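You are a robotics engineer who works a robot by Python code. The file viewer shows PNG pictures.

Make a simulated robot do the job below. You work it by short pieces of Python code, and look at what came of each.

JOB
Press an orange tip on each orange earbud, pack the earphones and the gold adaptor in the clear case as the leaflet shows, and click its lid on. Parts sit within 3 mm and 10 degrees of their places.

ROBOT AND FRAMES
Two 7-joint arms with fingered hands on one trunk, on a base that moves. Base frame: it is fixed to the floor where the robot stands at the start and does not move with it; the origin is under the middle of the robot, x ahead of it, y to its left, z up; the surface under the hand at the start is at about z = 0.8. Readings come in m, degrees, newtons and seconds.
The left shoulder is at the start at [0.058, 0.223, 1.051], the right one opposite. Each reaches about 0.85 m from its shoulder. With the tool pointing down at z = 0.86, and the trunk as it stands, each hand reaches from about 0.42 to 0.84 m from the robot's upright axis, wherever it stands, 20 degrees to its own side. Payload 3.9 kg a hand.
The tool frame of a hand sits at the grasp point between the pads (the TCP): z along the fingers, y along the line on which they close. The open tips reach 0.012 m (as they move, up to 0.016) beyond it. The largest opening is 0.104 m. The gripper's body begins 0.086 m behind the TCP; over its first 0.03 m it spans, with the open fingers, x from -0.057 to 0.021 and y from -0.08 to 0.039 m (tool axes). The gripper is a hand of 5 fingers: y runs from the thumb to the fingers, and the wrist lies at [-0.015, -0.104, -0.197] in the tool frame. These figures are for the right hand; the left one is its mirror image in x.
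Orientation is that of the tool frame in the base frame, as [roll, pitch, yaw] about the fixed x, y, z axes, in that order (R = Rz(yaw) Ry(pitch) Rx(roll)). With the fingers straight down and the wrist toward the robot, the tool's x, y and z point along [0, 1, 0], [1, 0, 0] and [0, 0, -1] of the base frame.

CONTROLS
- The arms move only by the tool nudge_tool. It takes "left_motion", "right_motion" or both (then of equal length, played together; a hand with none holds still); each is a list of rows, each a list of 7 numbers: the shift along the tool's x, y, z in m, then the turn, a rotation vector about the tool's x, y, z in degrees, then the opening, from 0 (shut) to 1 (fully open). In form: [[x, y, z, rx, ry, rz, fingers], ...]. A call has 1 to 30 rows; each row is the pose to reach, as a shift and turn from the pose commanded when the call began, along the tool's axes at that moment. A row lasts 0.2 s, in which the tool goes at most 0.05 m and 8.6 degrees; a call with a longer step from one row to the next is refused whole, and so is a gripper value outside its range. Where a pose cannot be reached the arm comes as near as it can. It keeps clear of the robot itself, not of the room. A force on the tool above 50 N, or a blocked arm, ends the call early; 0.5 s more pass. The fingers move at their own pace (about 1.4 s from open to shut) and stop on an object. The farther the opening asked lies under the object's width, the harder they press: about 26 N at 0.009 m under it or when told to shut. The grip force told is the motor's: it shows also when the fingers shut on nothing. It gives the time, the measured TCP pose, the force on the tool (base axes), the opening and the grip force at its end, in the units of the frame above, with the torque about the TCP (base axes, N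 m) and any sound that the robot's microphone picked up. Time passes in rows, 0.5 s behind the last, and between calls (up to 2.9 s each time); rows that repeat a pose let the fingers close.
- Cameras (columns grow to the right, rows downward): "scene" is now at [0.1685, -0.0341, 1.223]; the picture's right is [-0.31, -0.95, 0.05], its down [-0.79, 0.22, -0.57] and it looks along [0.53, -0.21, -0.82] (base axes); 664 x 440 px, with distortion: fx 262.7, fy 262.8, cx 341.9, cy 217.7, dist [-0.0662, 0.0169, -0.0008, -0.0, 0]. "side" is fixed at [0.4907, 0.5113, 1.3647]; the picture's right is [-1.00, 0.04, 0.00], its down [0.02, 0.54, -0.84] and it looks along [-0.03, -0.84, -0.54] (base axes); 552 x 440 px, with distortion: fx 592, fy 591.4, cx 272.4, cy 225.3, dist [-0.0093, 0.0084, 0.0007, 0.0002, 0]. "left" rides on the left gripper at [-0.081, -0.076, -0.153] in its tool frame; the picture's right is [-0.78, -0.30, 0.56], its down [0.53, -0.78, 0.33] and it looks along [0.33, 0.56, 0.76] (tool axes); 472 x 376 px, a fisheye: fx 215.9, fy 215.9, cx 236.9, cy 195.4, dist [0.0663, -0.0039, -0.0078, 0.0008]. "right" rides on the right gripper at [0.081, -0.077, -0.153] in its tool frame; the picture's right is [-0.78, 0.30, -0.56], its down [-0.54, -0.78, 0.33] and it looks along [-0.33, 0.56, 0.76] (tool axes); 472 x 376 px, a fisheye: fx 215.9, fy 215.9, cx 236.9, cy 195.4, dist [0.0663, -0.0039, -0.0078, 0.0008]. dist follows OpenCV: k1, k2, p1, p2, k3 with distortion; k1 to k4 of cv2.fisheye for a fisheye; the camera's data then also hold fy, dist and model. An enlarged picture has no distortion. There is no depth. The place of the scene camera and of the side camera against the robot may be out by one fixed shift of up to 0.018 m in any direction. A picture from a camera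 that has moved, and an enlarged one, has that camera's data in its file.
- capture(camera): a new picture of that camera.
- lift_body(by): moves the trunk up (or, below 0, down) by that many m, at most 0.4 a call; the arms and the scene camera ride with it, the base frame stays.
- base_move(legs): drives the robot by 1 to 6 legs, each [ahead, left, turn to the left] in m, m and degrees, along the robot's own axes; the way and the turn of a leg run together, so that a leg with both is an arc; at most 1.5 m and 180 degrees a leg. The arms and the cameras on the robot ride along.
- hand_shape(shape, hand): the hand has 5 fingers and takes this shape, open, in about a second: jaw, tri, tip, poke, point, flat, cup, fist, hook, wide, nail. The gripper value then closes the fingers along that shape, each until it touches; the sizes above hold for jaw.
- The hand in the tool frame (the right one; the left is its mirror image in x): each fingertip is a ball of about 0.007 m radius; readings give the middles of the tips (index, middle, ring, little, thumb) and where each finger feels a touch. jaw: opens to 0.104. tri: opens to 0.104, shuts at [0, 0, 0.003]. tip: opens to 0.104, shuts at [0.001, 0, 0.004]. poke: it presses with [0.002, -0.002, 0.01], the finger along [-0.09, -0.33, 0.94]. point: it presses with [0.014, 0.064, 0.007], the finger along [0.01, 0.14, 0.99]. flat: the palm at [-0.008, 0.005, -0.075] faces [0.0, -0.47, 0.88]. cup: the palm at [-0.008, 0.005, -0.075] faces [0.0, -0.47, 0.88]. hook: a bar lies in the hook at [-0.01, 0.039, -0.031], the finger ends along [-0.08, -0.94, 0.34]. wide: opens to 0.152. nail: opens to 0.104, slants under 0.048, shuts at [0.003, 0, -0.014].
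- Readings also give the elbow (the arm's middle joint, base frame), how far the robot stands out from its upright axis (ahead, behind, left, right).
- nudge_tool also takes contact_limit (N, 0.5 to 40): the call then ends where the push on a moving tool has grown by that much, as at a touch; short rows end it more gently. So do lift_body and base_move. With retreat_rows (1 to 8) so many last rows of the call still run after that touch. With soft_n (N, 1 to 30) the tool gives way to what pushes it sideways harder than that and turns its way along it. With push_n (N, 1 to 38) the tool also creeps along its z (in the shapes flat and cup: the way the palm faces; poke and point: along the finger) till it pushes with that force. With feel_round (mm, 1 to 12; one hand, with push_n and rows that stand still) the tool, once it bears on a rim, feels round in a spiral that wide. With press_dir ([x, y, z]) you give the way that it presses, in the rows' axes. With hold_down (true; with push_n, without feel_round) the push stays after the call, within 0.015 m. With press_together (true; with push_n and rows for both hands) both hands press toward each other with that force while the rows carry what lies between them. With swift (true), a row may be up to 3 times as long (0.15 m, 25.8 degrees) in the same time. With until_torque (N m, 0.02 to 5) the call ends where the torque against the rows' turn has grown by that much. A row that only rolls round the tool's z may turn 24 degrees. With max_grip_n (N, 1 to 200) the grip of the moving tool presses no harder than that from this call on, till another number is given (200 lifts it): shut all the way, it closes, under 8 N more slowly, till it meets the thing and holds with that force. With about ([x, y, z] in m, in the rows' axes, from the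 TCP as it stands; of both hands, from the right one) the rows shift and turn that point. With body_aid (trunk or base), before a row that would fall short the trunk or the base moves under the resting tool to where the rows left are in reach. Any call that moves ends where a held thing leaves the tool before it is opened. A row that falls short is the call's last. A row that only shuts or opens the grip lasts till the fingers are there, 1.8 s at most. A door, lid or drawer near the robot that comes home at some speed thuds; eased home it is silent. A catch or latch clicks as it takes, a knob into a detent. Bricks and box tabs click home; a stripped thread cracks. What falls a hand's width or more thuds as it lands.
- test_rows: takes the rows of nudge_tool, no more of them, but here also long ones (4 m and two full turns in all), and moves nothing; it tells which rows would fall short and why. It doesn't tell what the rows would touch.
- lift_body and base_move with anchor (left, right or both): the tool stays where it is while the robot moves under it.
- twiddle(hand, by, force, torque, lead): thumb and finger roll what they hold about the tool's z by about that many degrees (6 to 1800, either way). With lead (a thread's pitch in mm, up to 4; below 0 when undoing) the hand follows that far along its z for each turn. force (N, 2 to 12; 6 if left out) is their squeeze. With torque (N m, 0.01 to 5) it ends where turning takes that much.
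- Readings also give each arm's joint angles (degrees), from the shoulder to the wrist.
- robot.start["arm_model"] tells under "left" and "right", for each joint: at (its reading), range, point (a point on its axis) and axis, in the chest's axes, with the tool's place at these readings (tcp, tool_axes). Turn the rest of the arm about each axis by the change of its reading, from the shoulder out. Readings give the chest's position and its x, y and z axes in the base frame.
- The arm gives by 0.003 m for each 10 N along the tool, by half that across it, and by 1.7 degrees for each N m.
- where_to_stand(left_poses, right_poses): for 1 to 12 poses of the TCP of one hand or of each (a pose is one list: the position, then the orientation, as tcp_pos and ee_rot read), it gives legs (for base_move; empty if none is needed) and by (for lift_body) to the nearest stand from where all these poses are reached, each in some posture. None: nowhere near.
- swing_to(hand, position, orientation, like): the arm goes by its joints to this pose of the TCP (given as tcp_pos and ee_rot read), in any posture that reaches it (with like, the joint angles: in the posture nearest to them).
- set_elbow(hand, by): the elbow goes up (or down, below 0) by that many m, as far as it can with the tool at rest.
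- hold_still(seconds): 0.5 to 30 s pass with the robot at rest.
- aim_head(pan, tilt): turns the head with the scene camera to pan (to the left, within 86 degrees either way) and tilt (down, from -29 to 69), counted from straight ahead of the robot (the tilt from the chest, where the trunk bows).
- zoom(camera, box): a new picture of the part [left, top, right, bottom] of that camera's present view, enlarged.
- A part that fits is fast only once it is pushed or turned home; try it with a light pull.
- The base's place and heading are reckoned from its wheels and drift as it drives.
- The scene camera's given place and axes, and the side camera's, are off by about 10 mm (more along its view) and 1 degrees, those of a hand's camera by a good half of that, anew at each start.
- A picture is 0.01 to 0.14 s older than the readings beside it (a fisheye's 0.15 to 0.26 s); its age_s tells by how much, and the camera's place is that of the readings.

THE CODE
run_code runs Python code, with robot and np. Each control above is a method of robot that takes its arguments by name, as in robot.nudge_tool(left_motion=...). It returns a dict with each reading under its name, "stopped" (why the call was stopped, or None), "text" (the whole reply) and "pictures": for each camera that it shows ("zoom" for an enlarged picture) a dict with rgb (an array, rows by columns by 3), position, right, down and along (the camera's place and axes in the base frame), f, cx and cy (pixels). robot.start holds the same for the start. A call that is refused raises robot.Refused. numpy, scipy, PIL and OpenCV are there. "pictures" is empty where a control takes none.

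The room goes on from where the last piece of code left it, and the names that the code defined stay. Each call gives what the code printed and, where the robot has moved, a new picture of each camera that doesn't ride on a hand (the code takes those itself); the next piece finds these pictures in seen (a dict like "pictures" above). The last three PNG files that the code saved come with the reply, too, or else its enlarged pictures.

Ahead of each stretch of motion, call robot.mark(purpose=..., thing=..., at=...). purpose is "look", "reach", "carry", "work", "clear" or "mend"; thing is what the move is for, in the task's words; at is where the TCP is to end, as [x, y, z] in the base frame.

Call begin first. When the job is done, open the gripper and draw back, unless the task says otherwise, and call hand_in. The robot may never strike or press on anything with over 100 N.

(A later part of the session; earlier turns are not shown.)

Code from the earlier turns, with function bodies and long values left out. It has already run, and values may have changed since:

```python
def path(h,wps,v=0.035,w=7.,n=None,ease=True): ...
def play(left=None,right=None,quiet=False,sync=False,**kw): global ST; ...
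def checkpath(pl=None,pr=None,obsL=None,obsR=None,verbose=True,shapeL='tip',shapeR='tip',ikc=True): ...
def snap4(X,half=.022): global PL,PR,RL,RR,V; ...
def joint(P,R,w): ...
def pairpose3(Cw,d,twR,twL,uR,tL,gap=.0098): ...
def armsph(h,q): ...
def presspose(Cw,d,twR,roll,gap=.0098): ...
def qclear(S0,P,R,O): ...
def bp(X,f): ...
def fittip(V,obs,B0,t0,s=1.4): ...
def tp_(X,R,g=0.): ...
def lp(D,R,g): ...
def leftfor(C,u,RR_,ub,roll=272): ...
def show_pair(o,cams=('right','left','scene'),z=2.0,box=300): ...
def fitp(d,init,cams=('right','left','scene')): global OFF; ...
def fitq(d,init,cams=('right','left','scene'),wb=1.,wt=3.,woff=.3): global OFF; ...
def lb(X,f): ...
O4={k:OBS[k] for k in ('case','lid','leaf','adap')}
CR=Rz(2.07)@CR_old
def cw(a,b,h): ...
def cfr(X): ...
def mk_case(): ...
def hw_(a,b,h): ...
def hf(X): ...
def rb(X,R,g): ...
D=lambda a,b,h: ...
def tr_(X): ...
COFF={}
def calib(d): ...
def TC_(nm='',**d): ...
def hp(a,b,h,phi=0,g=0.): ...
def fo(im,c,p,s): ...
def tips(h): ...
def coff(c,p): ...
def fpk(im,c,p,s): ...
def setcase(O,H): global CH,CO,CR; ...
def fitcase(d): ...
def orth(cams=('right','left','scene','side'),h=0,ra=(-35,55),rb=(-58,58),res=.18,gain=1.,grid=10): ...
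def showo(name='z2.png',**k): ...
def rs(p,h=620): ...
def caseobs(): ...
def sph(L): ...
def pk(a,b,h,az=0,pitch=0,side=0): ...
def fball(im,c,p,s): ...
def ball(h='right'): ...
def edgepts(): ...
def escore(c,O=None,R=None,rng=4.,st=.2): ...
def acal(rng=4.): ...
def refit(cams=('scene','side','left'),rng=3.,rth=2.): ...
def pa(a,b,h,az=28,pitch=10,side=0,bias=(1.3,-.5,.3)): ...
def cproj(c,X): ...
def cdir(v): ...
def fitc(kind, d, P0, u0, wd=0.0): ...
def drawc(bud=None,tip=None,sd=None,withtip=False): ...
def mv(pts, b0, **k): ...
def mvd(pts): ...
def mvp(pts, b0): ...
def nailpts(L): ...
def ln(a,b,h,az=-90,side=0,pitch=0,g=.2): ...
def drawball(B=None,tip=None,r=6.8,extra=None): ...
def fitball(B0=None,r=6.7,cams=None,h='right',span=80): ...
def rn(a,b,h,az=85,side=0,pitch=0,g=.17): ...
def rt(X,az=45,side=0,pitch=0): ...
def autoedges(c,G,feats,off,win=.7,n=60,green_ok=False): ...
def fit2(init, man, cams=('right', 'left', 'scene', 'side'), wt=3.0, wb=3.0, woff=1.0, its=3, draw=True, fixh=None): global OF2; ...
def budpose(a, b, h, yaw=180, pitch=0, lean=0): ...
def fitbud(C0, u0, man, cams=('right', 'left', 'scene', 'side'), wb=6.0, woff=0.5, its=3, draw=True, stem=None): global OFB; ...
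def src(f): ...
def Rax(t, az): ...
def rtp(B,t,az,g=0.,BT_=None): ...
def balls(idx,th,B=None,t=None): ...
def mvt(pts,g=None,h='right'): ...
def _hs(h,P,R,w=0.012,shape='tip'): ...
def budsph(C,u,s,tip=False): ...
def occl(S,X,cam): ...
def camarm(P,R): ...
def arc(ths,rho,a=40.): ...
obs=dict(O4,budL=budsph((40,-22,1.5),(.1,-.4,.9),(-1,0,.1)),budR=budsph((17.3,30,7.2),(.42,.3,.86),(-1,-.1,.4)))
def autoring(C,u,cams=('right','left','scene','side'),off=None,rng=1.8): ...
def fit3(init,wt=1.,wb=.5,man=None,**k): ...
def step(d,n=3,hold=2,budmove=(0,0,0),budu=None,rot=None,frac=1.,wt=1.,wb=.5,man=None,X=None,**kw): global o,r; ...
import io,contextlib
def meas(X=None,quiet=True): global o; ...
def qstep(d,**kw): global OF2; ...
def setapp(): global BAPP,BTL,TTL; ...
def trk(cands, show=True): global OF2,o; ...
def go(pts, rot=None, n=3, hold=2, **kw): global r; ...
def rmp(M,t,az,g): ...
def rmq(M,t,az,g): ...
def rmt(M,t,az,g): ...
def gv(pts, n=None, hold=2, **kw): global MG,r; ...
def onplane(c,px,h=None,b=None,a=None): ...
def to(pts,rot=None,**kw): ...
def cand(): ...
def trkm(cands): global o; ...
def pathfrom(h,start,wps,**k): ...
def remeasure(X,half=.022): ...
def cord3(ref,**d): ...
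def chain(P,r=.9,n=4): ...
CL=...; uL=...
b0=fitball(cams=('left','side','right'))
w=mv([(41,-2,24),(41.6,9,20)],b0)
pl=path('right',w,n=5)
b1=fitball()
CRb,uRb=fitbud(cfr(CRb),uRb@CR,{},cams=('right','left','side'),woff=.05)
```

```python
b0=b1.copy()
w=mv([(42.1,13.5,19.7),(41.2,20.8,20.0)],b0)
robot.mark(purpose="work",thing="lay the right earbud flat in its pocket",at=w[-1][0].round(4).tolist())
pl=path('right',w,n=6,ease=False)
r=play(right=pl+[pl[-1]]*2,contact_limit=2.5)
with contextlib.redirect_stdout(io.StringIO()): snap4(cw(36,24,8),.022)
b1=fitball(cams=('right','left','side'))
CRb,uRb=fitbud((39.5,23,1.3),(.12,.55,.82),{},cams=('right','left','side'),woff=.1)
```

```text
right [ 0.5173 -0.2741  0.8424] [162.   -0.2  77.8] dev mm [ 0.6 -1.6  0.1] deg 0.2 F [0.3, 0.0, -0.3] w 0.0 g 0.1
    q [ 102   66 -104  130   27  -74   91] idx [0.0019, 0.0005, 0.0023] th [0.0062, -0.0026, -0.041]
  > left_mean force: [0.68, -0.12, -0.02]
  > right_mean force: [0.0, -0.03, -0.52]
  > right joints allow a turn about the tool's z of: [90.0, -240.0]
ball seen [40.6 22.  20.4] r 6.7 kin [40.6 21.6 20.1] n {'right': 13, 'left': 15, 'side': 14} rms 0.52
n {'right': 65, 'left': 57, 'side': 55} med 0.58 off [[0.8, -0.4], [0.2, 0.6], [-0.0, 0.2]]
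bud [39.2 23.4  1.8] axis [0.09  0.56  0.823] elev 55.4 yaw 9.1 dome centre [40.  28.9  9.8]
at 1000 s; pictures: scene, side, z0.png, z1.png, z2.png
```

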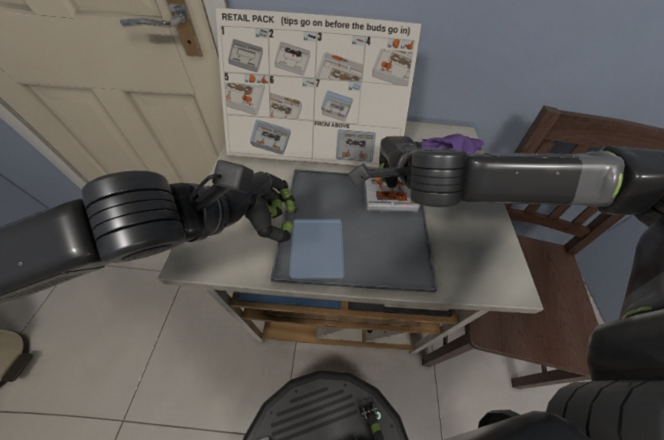

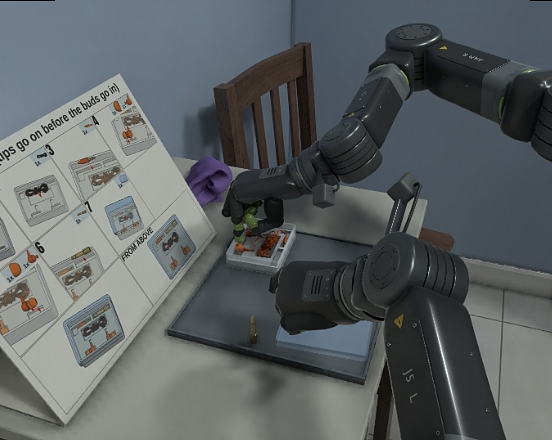

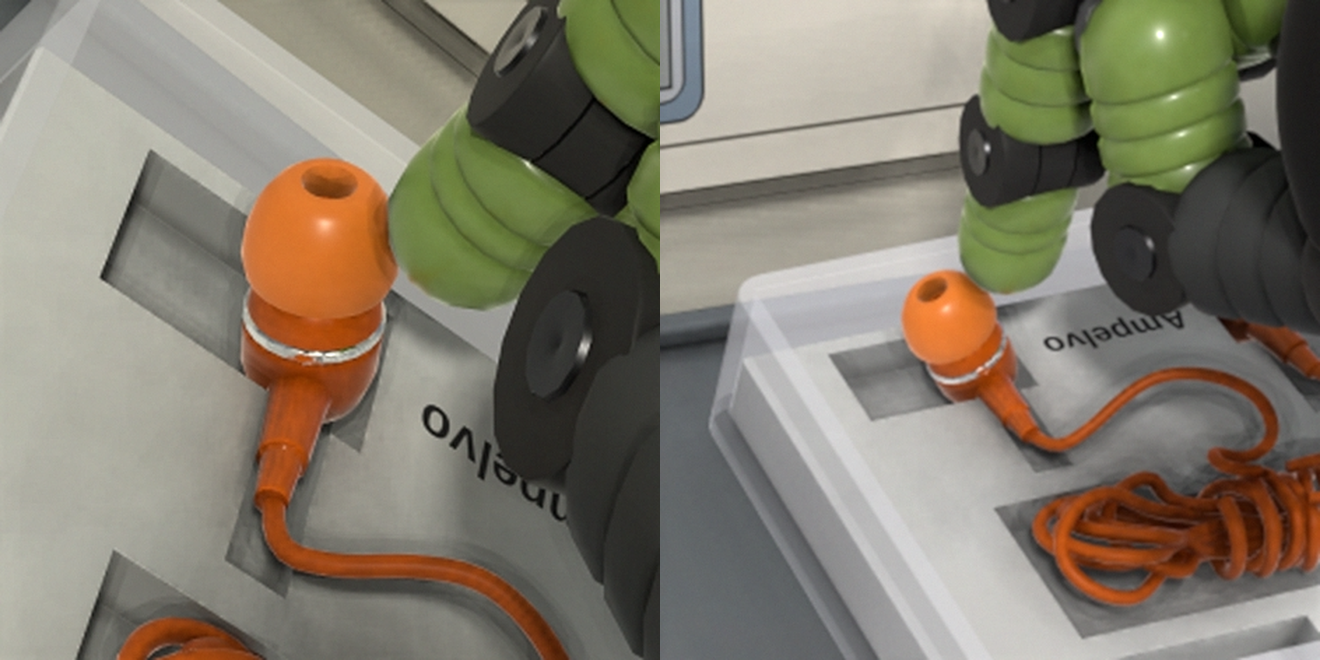

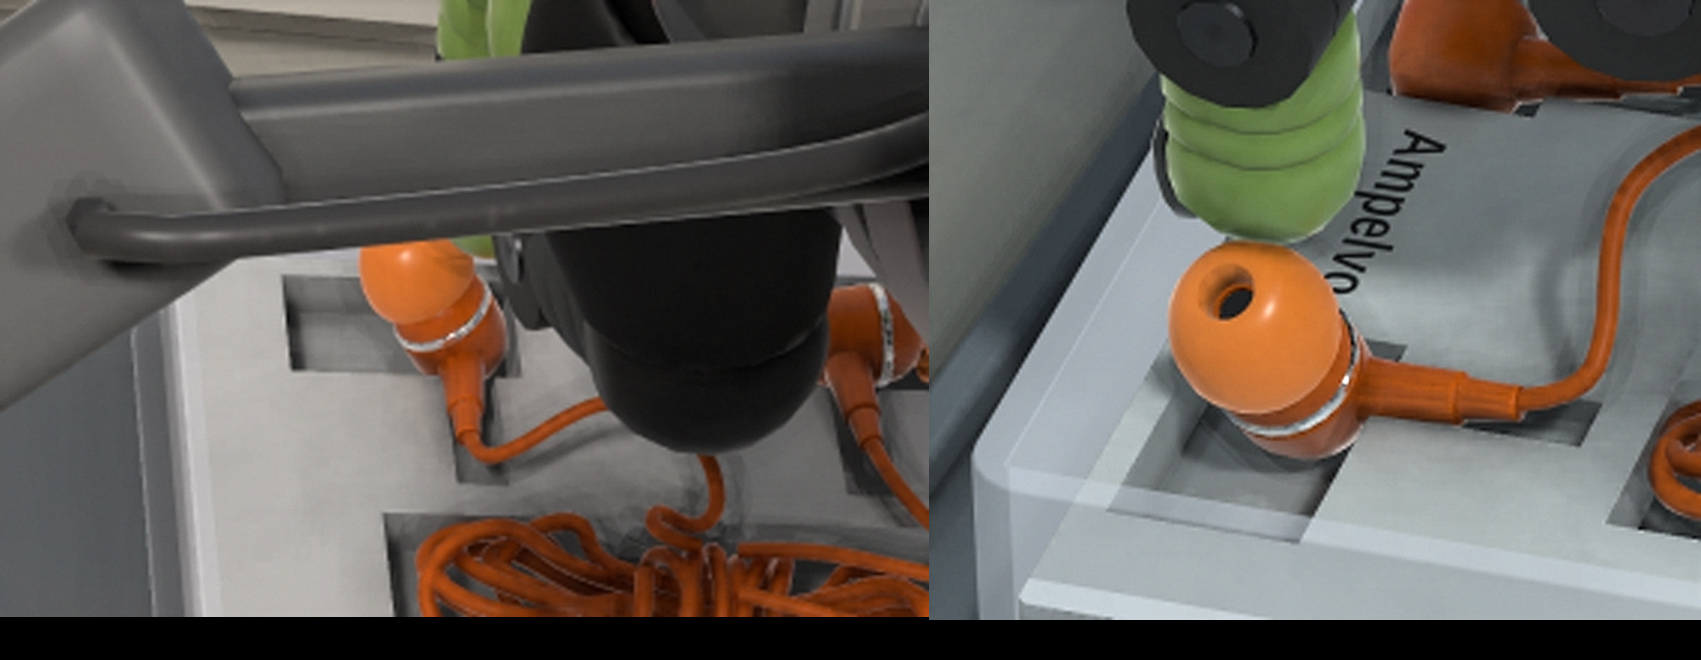

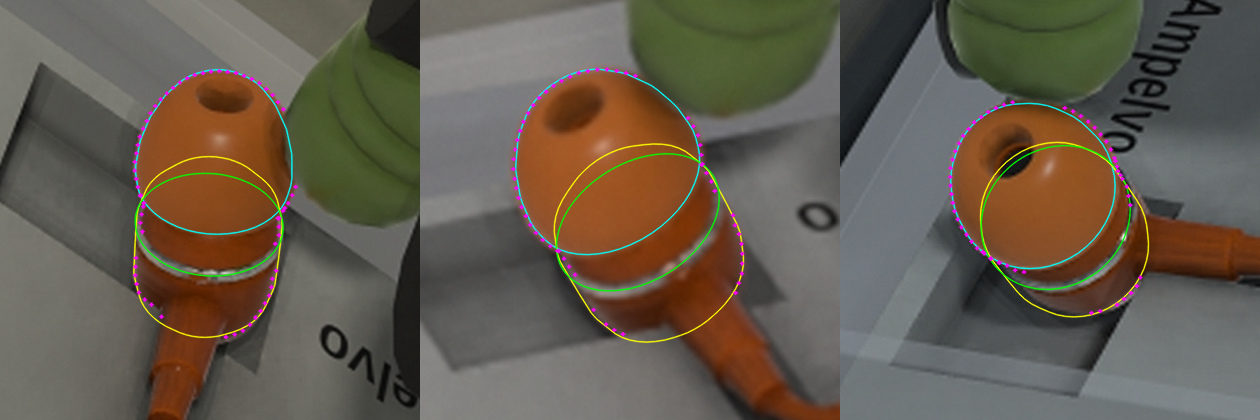

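```python
b0=np.array([40.6,21.9,20.3])
w=mv([(40.5,25,18.9),(40.3,27.8,17.0)],b0)
pl=path('right',w,n=4,ease=False)
r=play(right=pl+[pl[-1]]*2,contact_limit=2.2)
with contextlib.redirect_stdout(io.StringIO()): snap4(cw(36,26,5),.022)
b1=fitball(cams=('right','left','side'))
CRb,uRb=fitbud((39.5,24.2,1.5),(.05,.9,.42),{},cams=('right','left','side'),woff=.1)
```

```text
right [ 0.5183 -0.2677  0.8397] [162.   -0.2  77.8] dev mm [ 0.2 -0.9  0.7] deg 0.2 F [-0.4, -0.2, -0.5] w 0.0 g 0.0
    q [ 101   64 -104  130   26  -75   92] idx [0.0019, 0.0005, 0.0023] th [0.0062, -0.0026, -0.041]
  > left_mean force: [-0.26, 0.28, 0.09]
  > right_mean force: [-0.45, -0.09, 0.29]
  > right joints allow a turn about the tool's z of: [90.0, -240.0]
ball seen [41.3 27.6 16.8] r 6.7 kin [40.4 28.4 16.2] n {'right': 7, 'left': 9, 'side': 5} rms 0.24
n {'right': 57, 'left': 54, 'side': 50} med 0.50 off [[-0.1, -0.0], [0.2, 0.6], [-0.0, 0.5]]
bud [39.8 25.3  1.6] axis [-0.11   0.87   0.481] elev 28.7 yaw -7.2 dome centre [38.7 33.7  6.2]
at 1001 s; pictures: scene, side, z0.png, z1.png, z2.png
```

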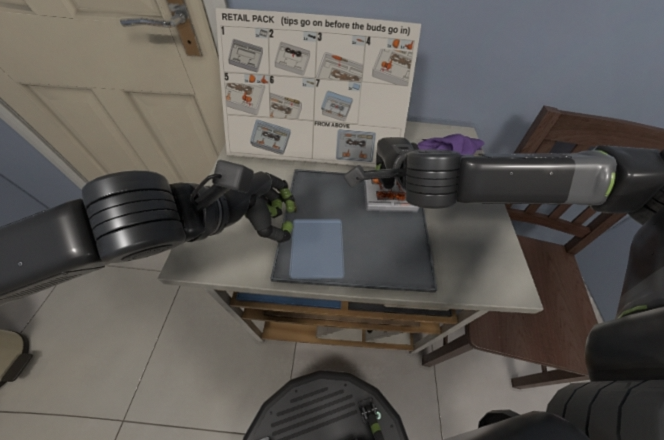

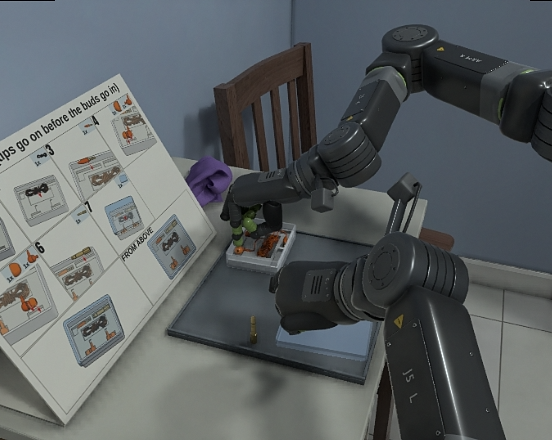

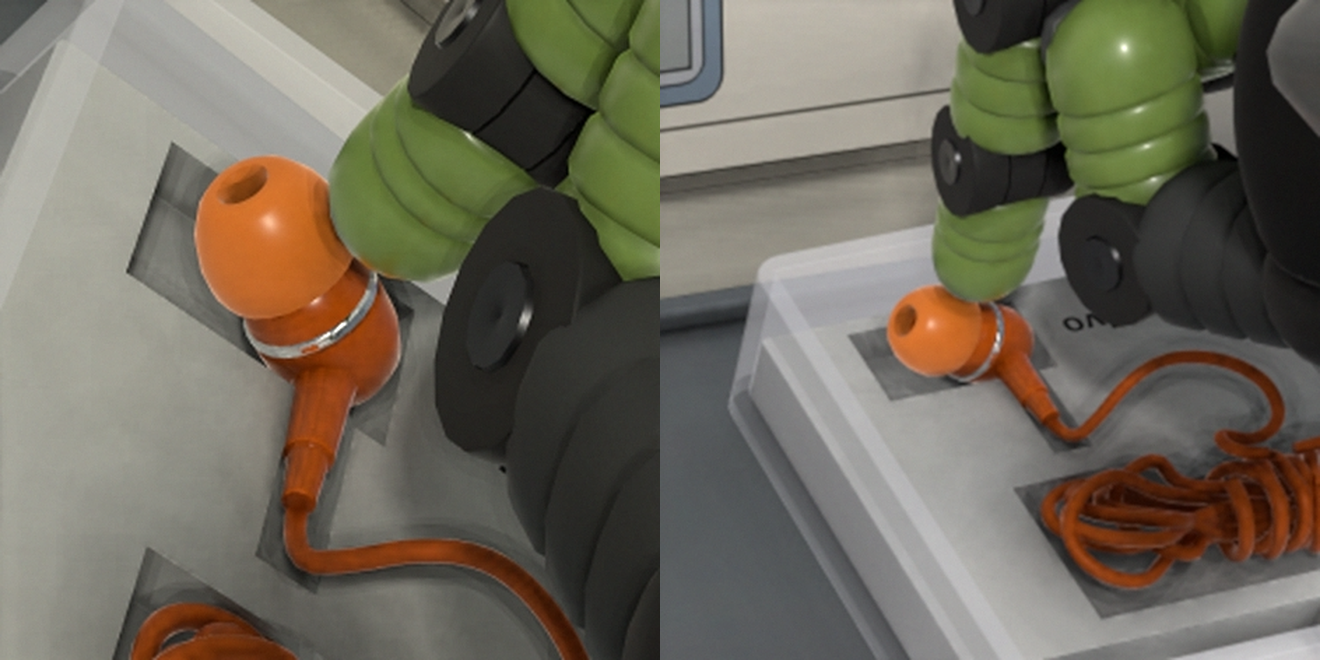

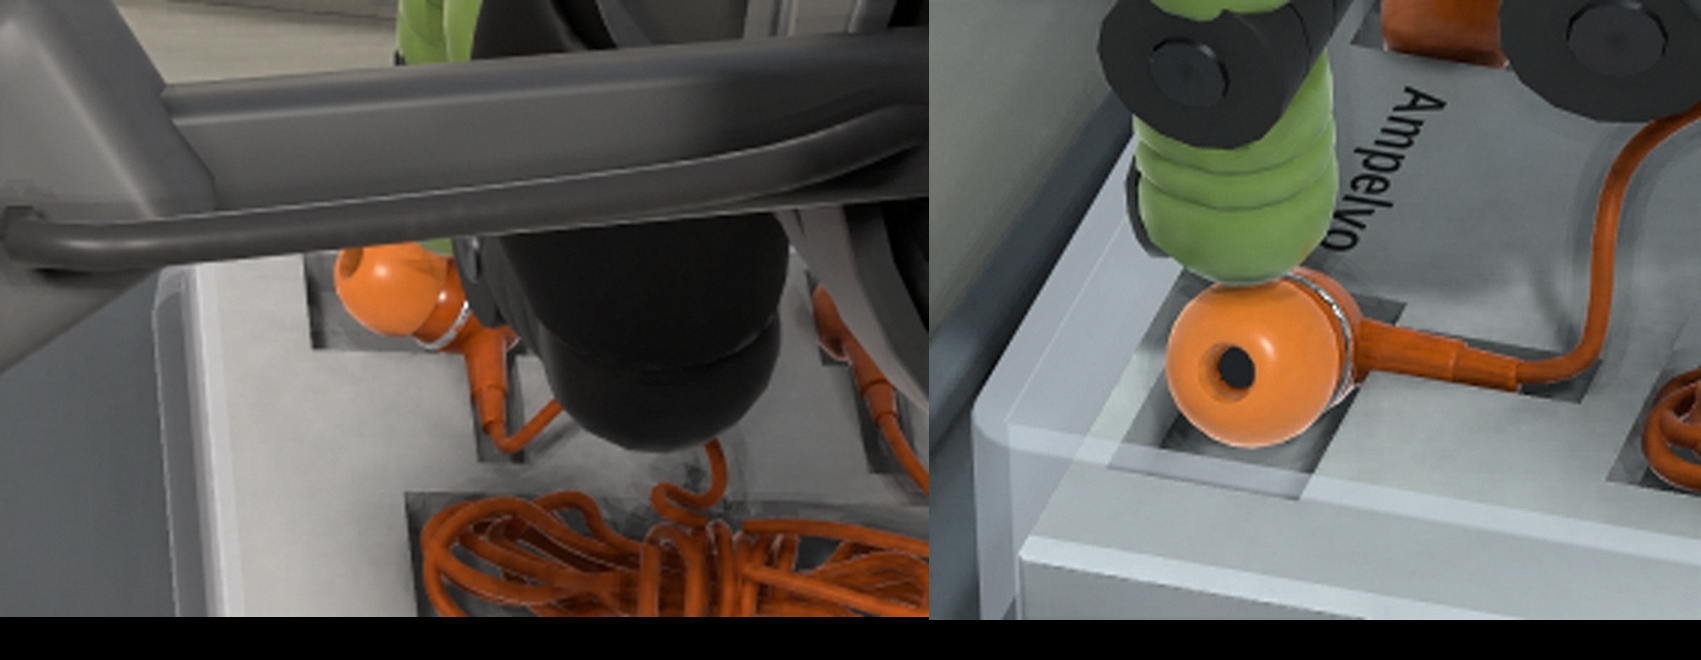

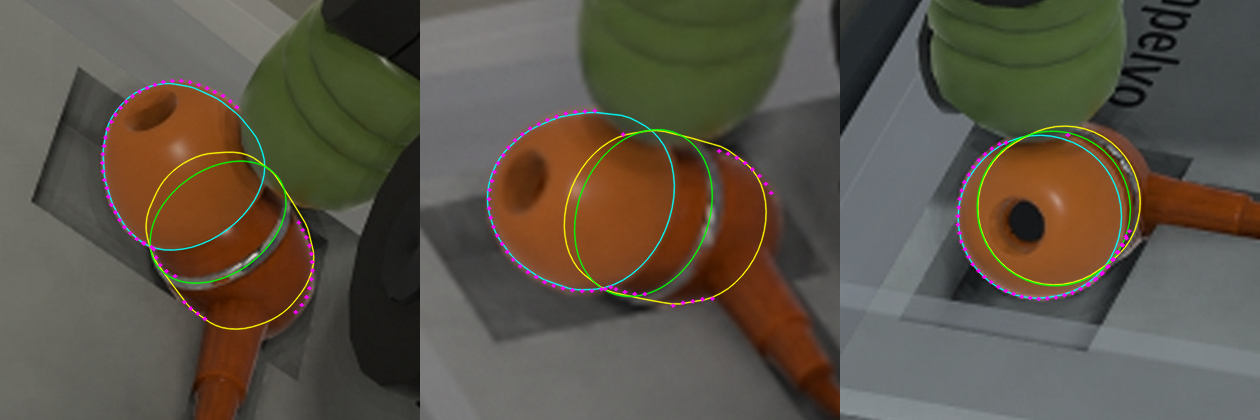

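```python
Hh=TC_('hole',right=(242,184),left=(905,320),side=(1228,372))
CRb,uRb=fitbud((40,24.2,1.2),(-.1,.9,.42),{},cams=('right','left','side'),woff=.1,stem=dict(right=(298,494),left=(1048,414),side=(1520,375),scene=(494,424)))
print(cfr(CRb+uRb*.0157))
```

```text
hole [38.5 38.8  9.3] [-0.4  0.4 -0.1 -0.1 -0.2 -0.4]
n {'right': 55, 'left': 51, 'side': 52} med 0.46 off [[-0.1, -0.0], [0.2, 0.6], [-0.0, 0.5]]
bud [39.9 25.4  1.5] axis [-0.127  0.862  0.491] elev 29.4 yaw -8.4 dome centre [38.7 33.7  6.3]
stem end [22.4 22.7  1.3] [ 0.3  0.7  0.3  0.6 -0.6 -0.3 -0.8 -0.6]
stem dir [-0.99  -0.143 -0.006] elev -0.4 total angle off 30.5
[37.9 38.9  9.2]
at 1001 s; pictures: z2.png
```

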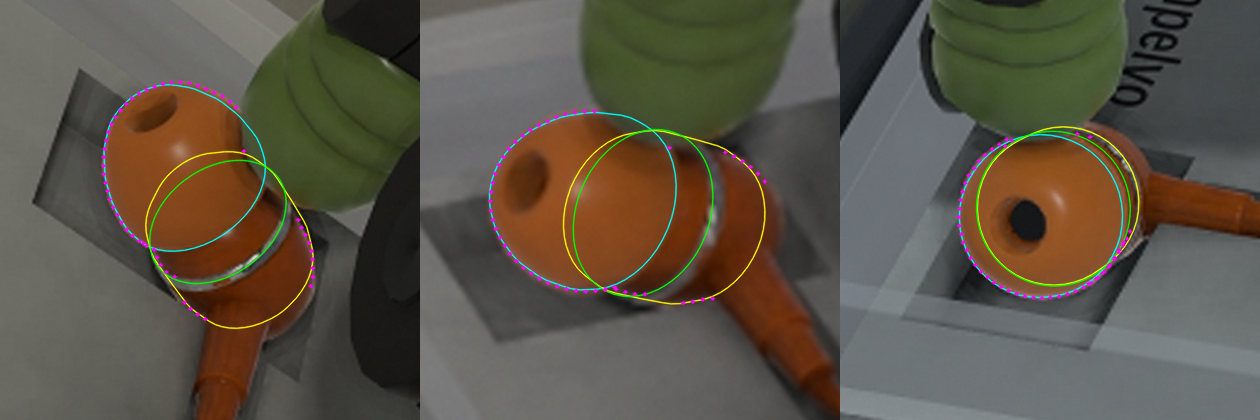

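```python
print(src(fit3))
OF2={c:np.array(COFF[c],float) for c in COFF}
i0={'tip':(CRb+uRb*.007,uRb),'bud':(CRb-uRb*.001,uRb)}
o2=fit2(i0,{},cams=('right','left','side'),wt=3.,wb=3.,woff=.1,its=3,draw=True)
```

```text
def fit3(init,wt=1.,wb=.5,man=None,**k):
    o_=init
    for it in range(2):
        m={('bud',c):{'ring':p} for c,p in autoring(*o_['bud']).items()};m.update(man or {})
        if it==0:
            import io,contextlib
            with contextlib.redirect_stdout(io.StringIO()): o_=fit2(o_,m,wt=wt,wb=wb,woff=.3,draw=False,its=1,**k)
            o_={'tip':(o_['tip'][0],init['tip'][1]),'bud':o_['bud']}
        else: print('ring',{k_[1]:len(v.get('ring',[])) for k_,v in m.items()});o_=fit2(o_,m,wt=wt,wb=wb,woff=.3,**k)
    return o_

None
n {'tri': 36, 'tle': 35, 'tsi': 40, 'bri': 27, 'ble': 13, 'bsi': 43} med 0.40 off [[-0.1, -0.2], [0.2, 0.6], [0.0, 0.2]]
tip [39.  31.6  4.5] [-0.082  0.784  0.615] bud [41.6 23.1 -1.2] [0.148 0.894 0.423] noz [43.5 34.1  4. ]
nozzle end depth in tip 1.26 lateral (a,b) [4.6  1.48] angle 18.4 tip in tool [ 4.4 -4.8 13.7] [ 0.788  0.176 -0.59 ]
at 1001 s; pictures: z2.png
```

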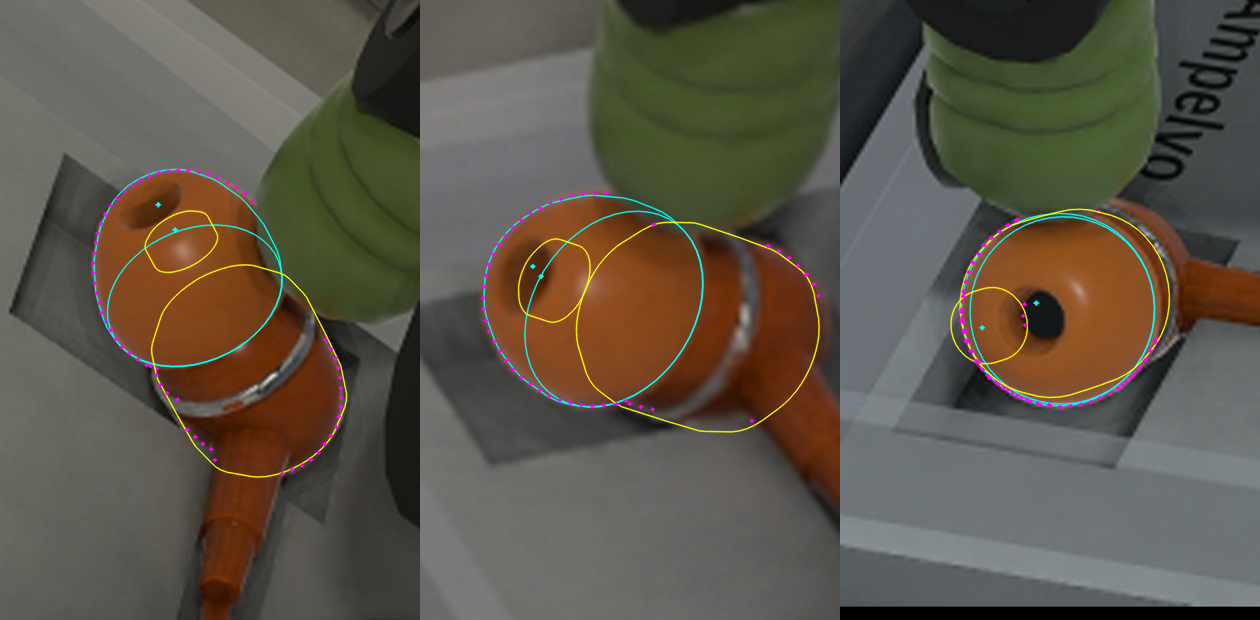

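```python
OF2={c:np.array(COFF[c],float) for c in COFF}
man={('bud','right'):{'ring':[(262,350),(290,352),(320,340),(345,322),(365,300),(373,280)]},('bud','left'):{'ring':[(998,312),(1000,330),(996,348),(985,366),(970,377)]},('tip','right'):{'hole':[(242,184)]},('tip','left'):{'hole':[(905,320)]}}
o2=fit2(i0,man,cams=('right','left'),wt=1.,wb=1.,woff=.05,its=2,draw=True)
```

```text
n {'tri': 35, 'tle': 35, 'bri': 21, 'ble': 15} med 0.37 off [[-0.0, -0.1], [0.2, 0.6]]
tip [38.8 31.6  5. ] [-0.102  0.832  0.545] bud [38.7 26.   2.7] [-0.124  0.859  0.497] noz [37.2 36.5  8.8]
nozzle end depth in tip 6.29 lateral (a,b) [-0.9  -0.33] angle 3.4 tip in tool [ 4.5 -4.8 13.2] [ 0.838  0.138 -0.529]
at 1001 s; pictures: z2.png
```

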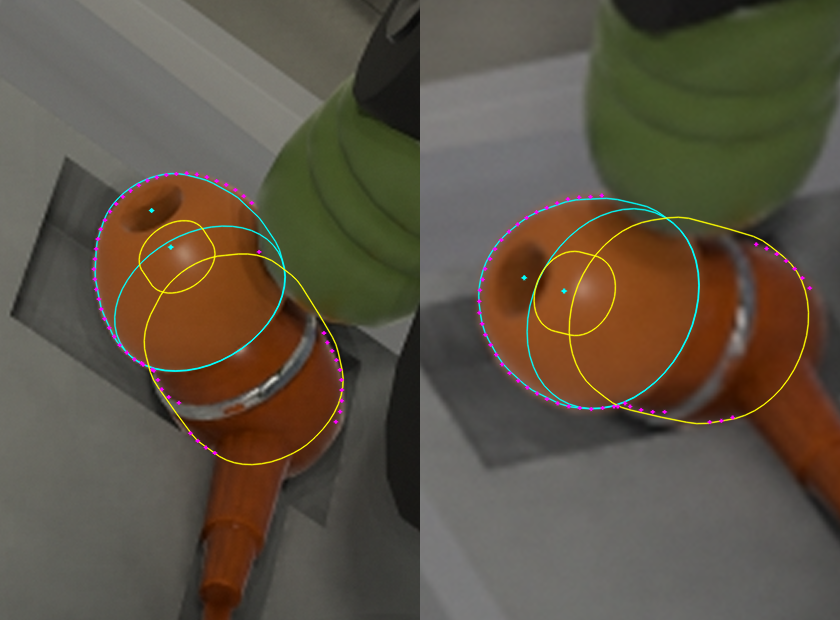

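```python
w=mvd([(0,.6,-1.1),(0,1.1,-2.1)])
r=play(right=w+[w[-1]]*2,contact_limit=2.)
with contextlib.redirect_stdout(io.StringIO()): snap4(cw(36,26,5),.022)
b1=fitball(cams=('right','left','side'))
CRb,uRb=fitbud((39.8,24.6,1.2),(-.08,.96,.25),{},cams=('right','left','side'),woff=.1)
```

```text
right [ 0.5203 -0.2658  0.8366] [162.   -0.2  77.8] dev mm [ 1.8 -0.1 -0.3] deg 0.2 F [-0.9, -0.2, 0.2] w 0.0 g 0.0
    q [ 101   64 -104  130   26  -75   92] idx [0.0019, 0.0005, 0.0023] th [0.0062, -0.0026, -0.041]
  > left_mean force: [-0.22, 0.27, 0.05]
  > right_mean force: [0.04, 0.35, -0.33]
  > right joints allow a turn about the tool's z of: [90.0, -60.0]
ball seen [42.  28.6 14.1] r 6.7 kin [41.6 29.8 15. ] n {'right': 5, 'left': 11, 'side': 2} rms 0.48
n {'right': 61, 'left': 59, 'side': 51} med 0.72 off [[0.7, -1.3], [0.2, 0.6], [-0.0, 0.2]]
bud [39.8 24.2  0.8] axis [-0.118  0.964  0.237] elev 13.7 yaw -7.0 dome centre [38.7 33.5  3.1]
at 1002 s; pictures: scene, side, z0.png, z1.png, z2.png
```

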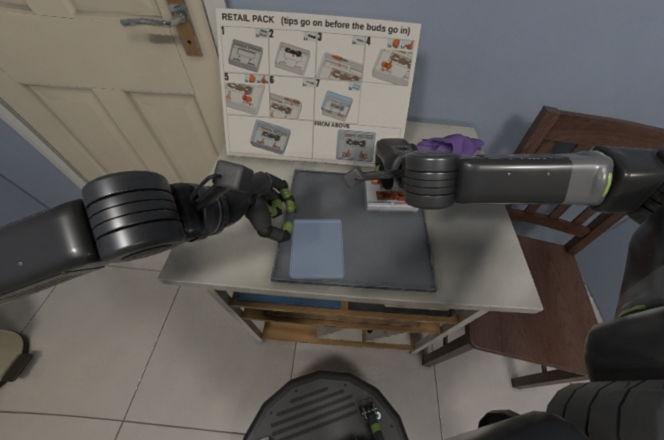

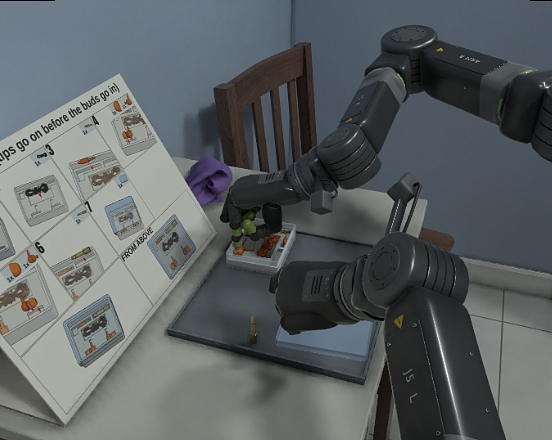

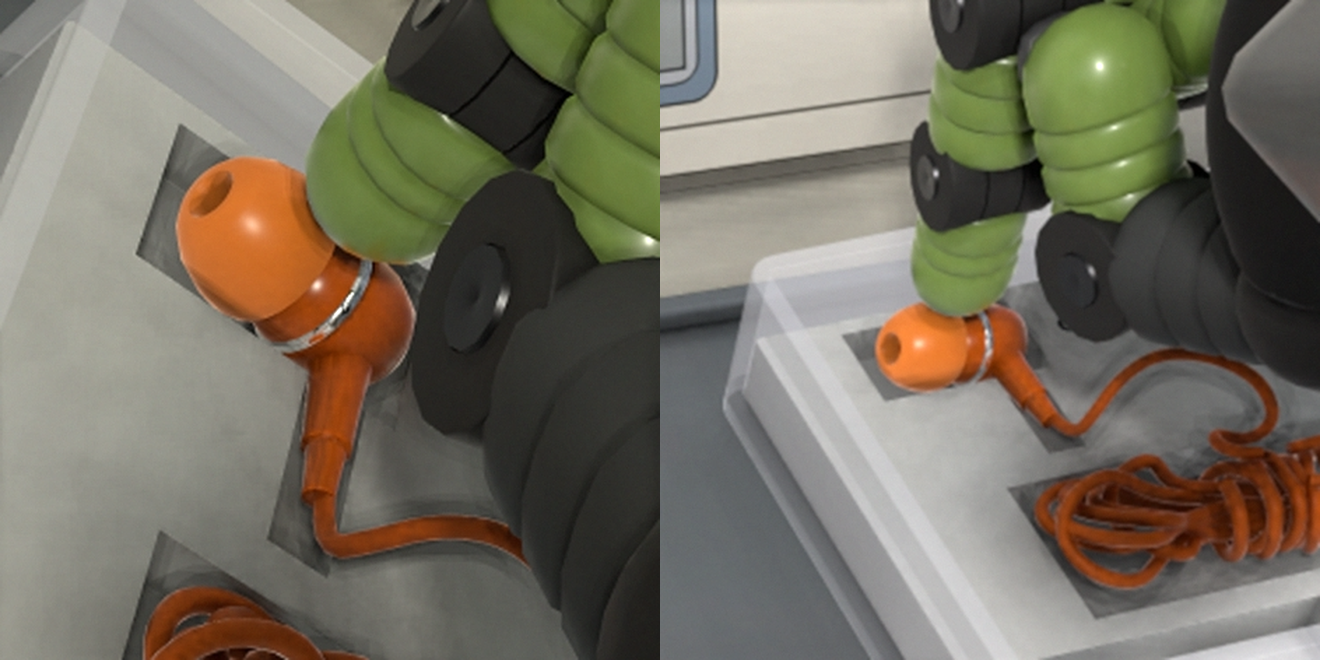

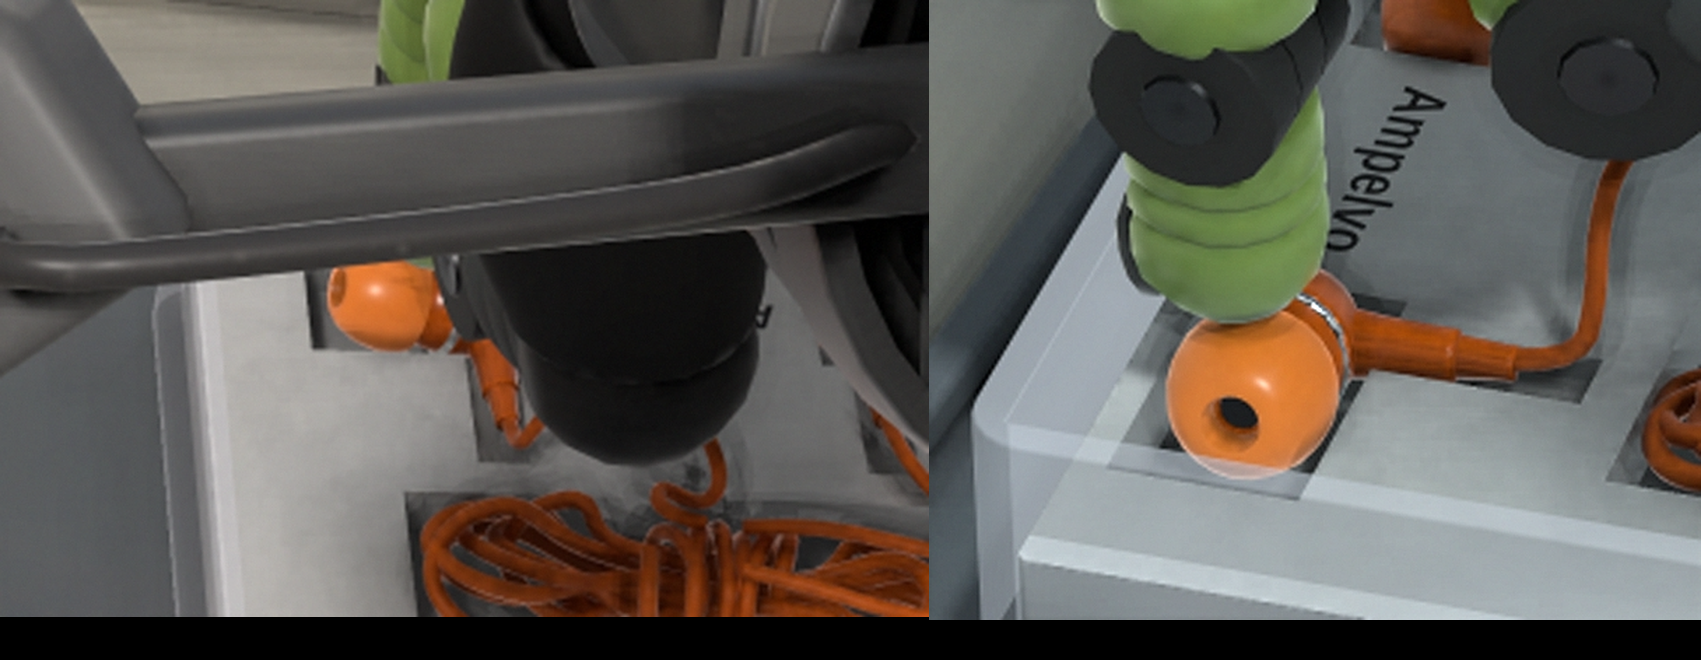

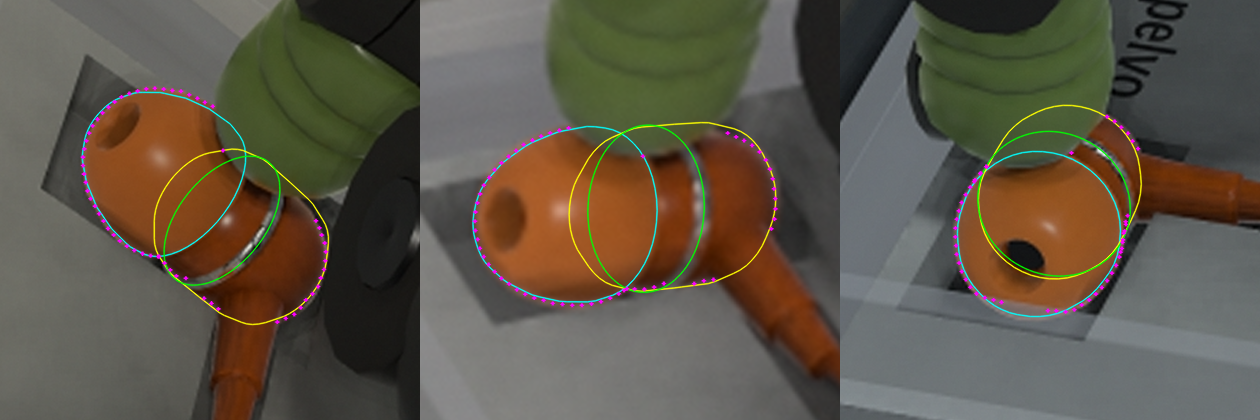

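```python
b0=np.array([42,28.8,14.3])
w=mv([(41.7,29.2,16.3),(40.2,31,18),(38.6,32.3,18.3)],b0)
r=play(right=w+[w[-1]]*2,contact_limit=2.)
remeasure(cw(34,26,5))
b1=fitball(cams=('right','left','side'))
CRb,uRb=fitbud(cfr(CRb),uRb@CR,{},cams=('right','left','side'),woff=.05)
```

```text
right [ 0.5178 -0.2623  0.8416] [162.   -0.2  77.8] dev mm [ 1.6 -0.9  0.7] deg 0.2 F [0.1, -0.4, -0.7] w 0.0 g 0.0
    q [ 101   64 -103  130   27  -76   92] idx [0.0019, 0.0005, 0.0023] th [0.0062, -0.0026, -0.041]
  > left_mean force: [0.27, 0.24, 0.24]
  > right_mean force: [-0.17, 0.43, 0.12]
  > right joints allow a turn about the tool's z of: [90.0, -240.0]
case moved [-0.01  0.36  0.06] score 211 CH -17.0
offsets right [ 0.6 -0.4] (52) | left [0.  0.6] (62) | scene [-1.  0.] (63) | side [0.  0.2] (73)
ball seen [39.  31.5 18.9] r 6.7 kin [38.5 32.  19.4] n {'right': 8, 'left': 9, 'side': 4} rms 0.21
n {'right': 43, 'left': 33, 'side': 44} med 0.73 off [[0.6, -0.4], [0.0, 0.6], [0.0, 0.2]]
bud [40.9 22.1  0. ] axis [-0.119  0.845  0.521] elev 31.4 yaw -8.0 dome centre [39.7 30.3  5.1]
at 1004 s; pictures: scene, side, z0.png, z1.png, z2.png
```

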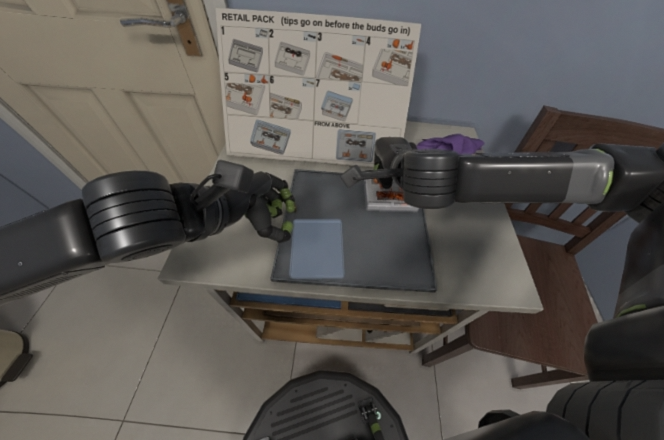

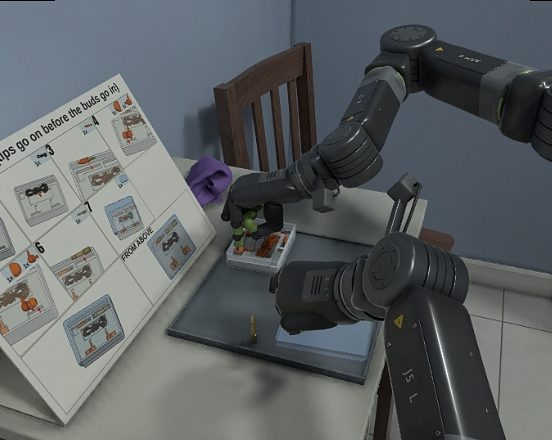

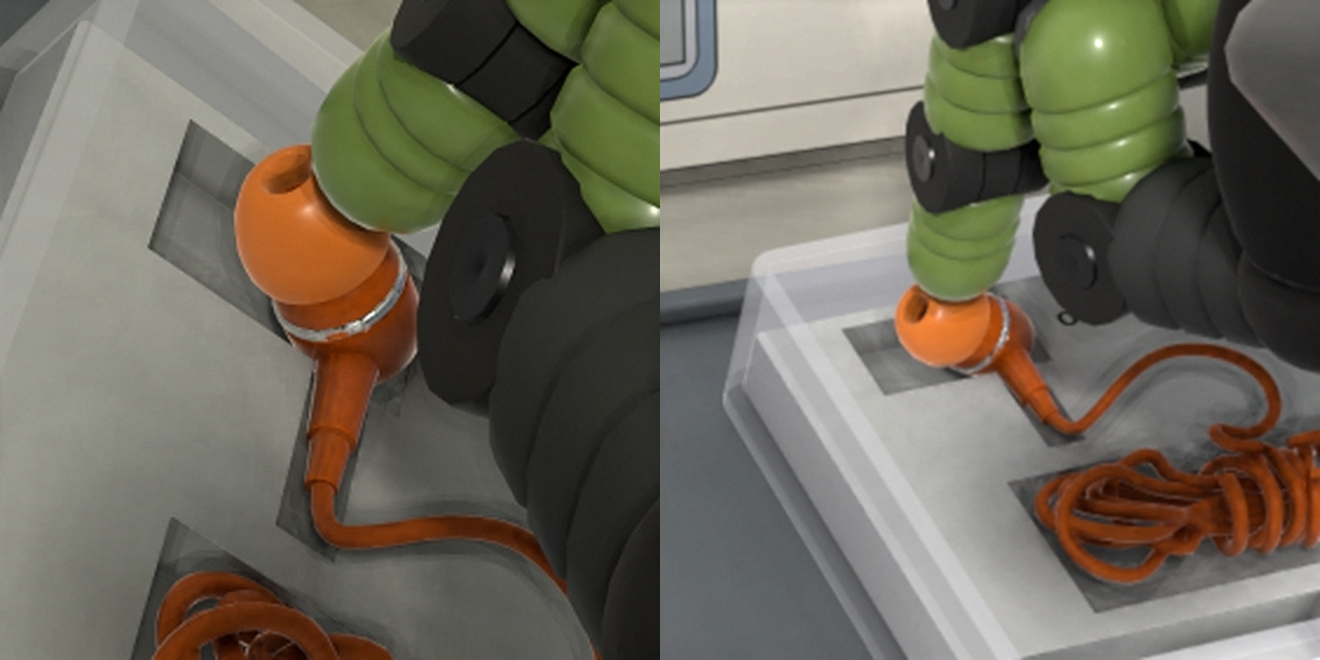

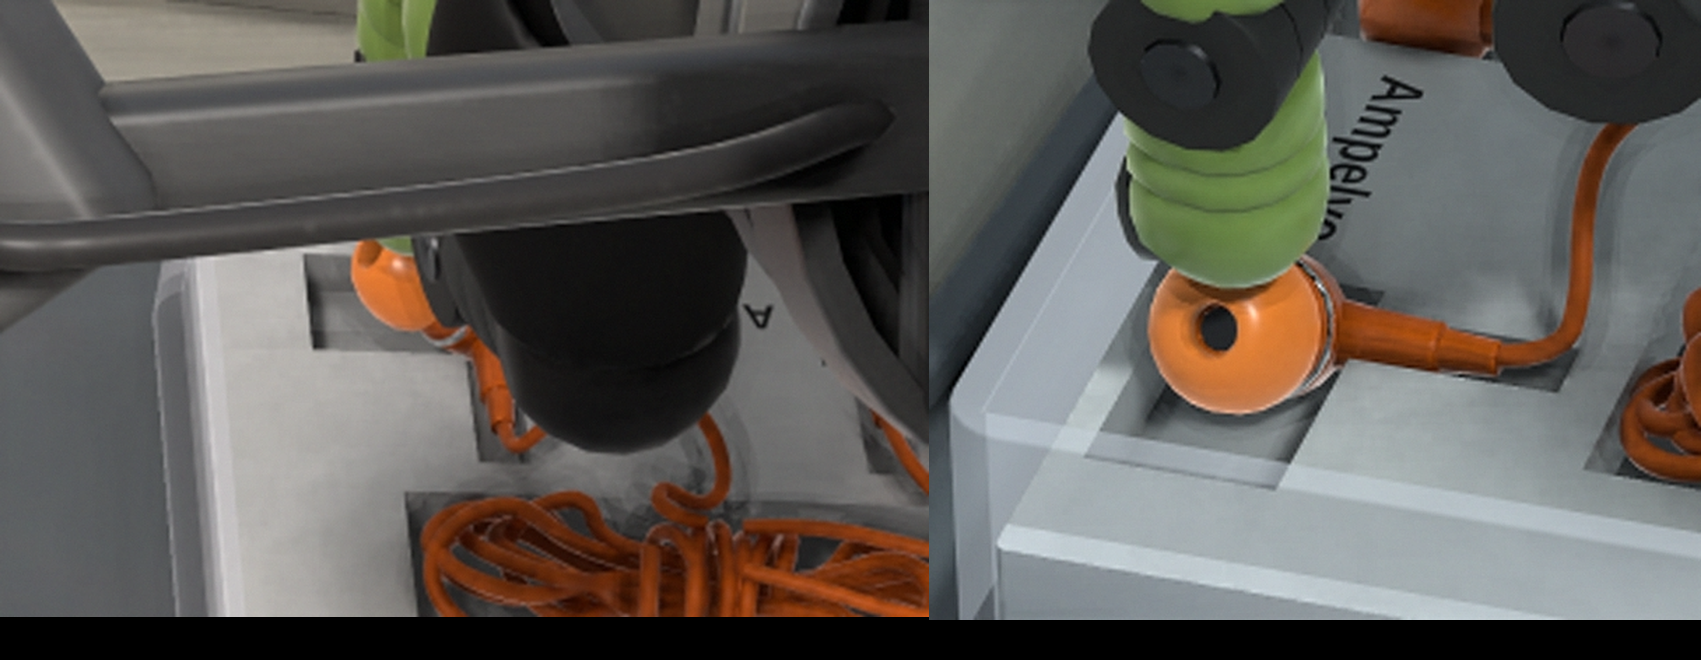

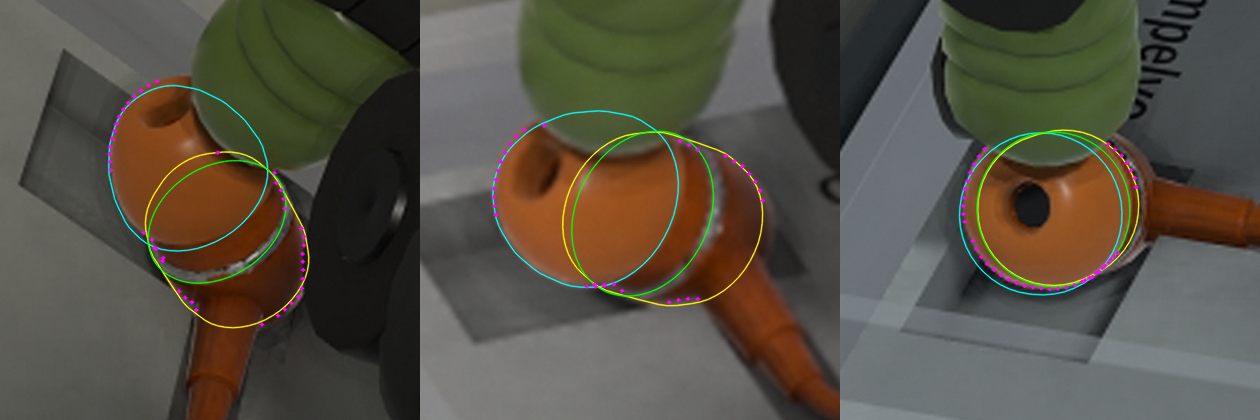

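```python
q=pk(34,24,36,az=35,pitch=14)
w=mvd([(0,0,4)])
pl=w+pathfrom('right',w[-1],[q],v=.05)
checkpath(pr=pl,obsR=O4,shapeR='poke')
robot.mark(purpose="look",thing="right earbud's cord",at=q[0].round(4).tolist())
r=play(right=pl+[pl[-1]]*2)
remeasure(cw(22,12,5),.026)
CRb,uRb=fitbud((40,23,1),(0,.7,.7),{},woff=.05)
```

```text
7 rows {'r-case': (9.1, 0), 'r-lid': (99.3, 0), 'r-leaf': (53.6, 6), 'r-adap': (139.7, 0), 'r-low': (26.7, 0), 'r-ikerr': (-0.0, 6), 'r-margin': (14.1, 0), 'r-tab': (152.0, 0), 'hands': (85.8, 0)} {'left': [82, 33, -74, 126, 51, -65, 90], 'right': [79, 76, -72, 123, 54, -48, 40]}
right [ 0.5115 -0.2682  0.858 ] [166.   -0.2 107.8] dev mm [-0.5  0.3 -1. ] deg 0.3 F [-0.5, -0.5, 0.0] w 0.0 g 0.1
    q [ 110   76 -106  124   53  -42   48] idx [0.0019, 0.0005, 0.0023] th [0.0062, -0.0026, -0.041]
  > left_mean force: [0.14, 0.18, -0.21]
  > right_mean force: [0.09, -0.07, -0.04]
  > right joints allow a turn about the tool's z of: [130.0, -200.0]
case moved [ 0.03  0.09 -0.18] score 256 CH -17.2
offsets right [ 0.8 -0.8] (65) | left [0.  0.8] (77) | scene [-1.  0.] (91) | side [0.2 0. ] (84)
n {'right': 57, 'left': 56, 'scene': 71, 'side': 62} med 0.59 off [[0.7, -0.9], [-0.0, 0.8], [-1.0, 0.0], [0.2, 0.0]]
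bud [39.9 22.3  0.3] axis [-0.017  0.805  0.592] elev 36.3 yaw -1.2 dome centre [39.8 30.1  6. ]
at 1006 s; pictures: scene, side, z0.png, z1.png, z2.png
```

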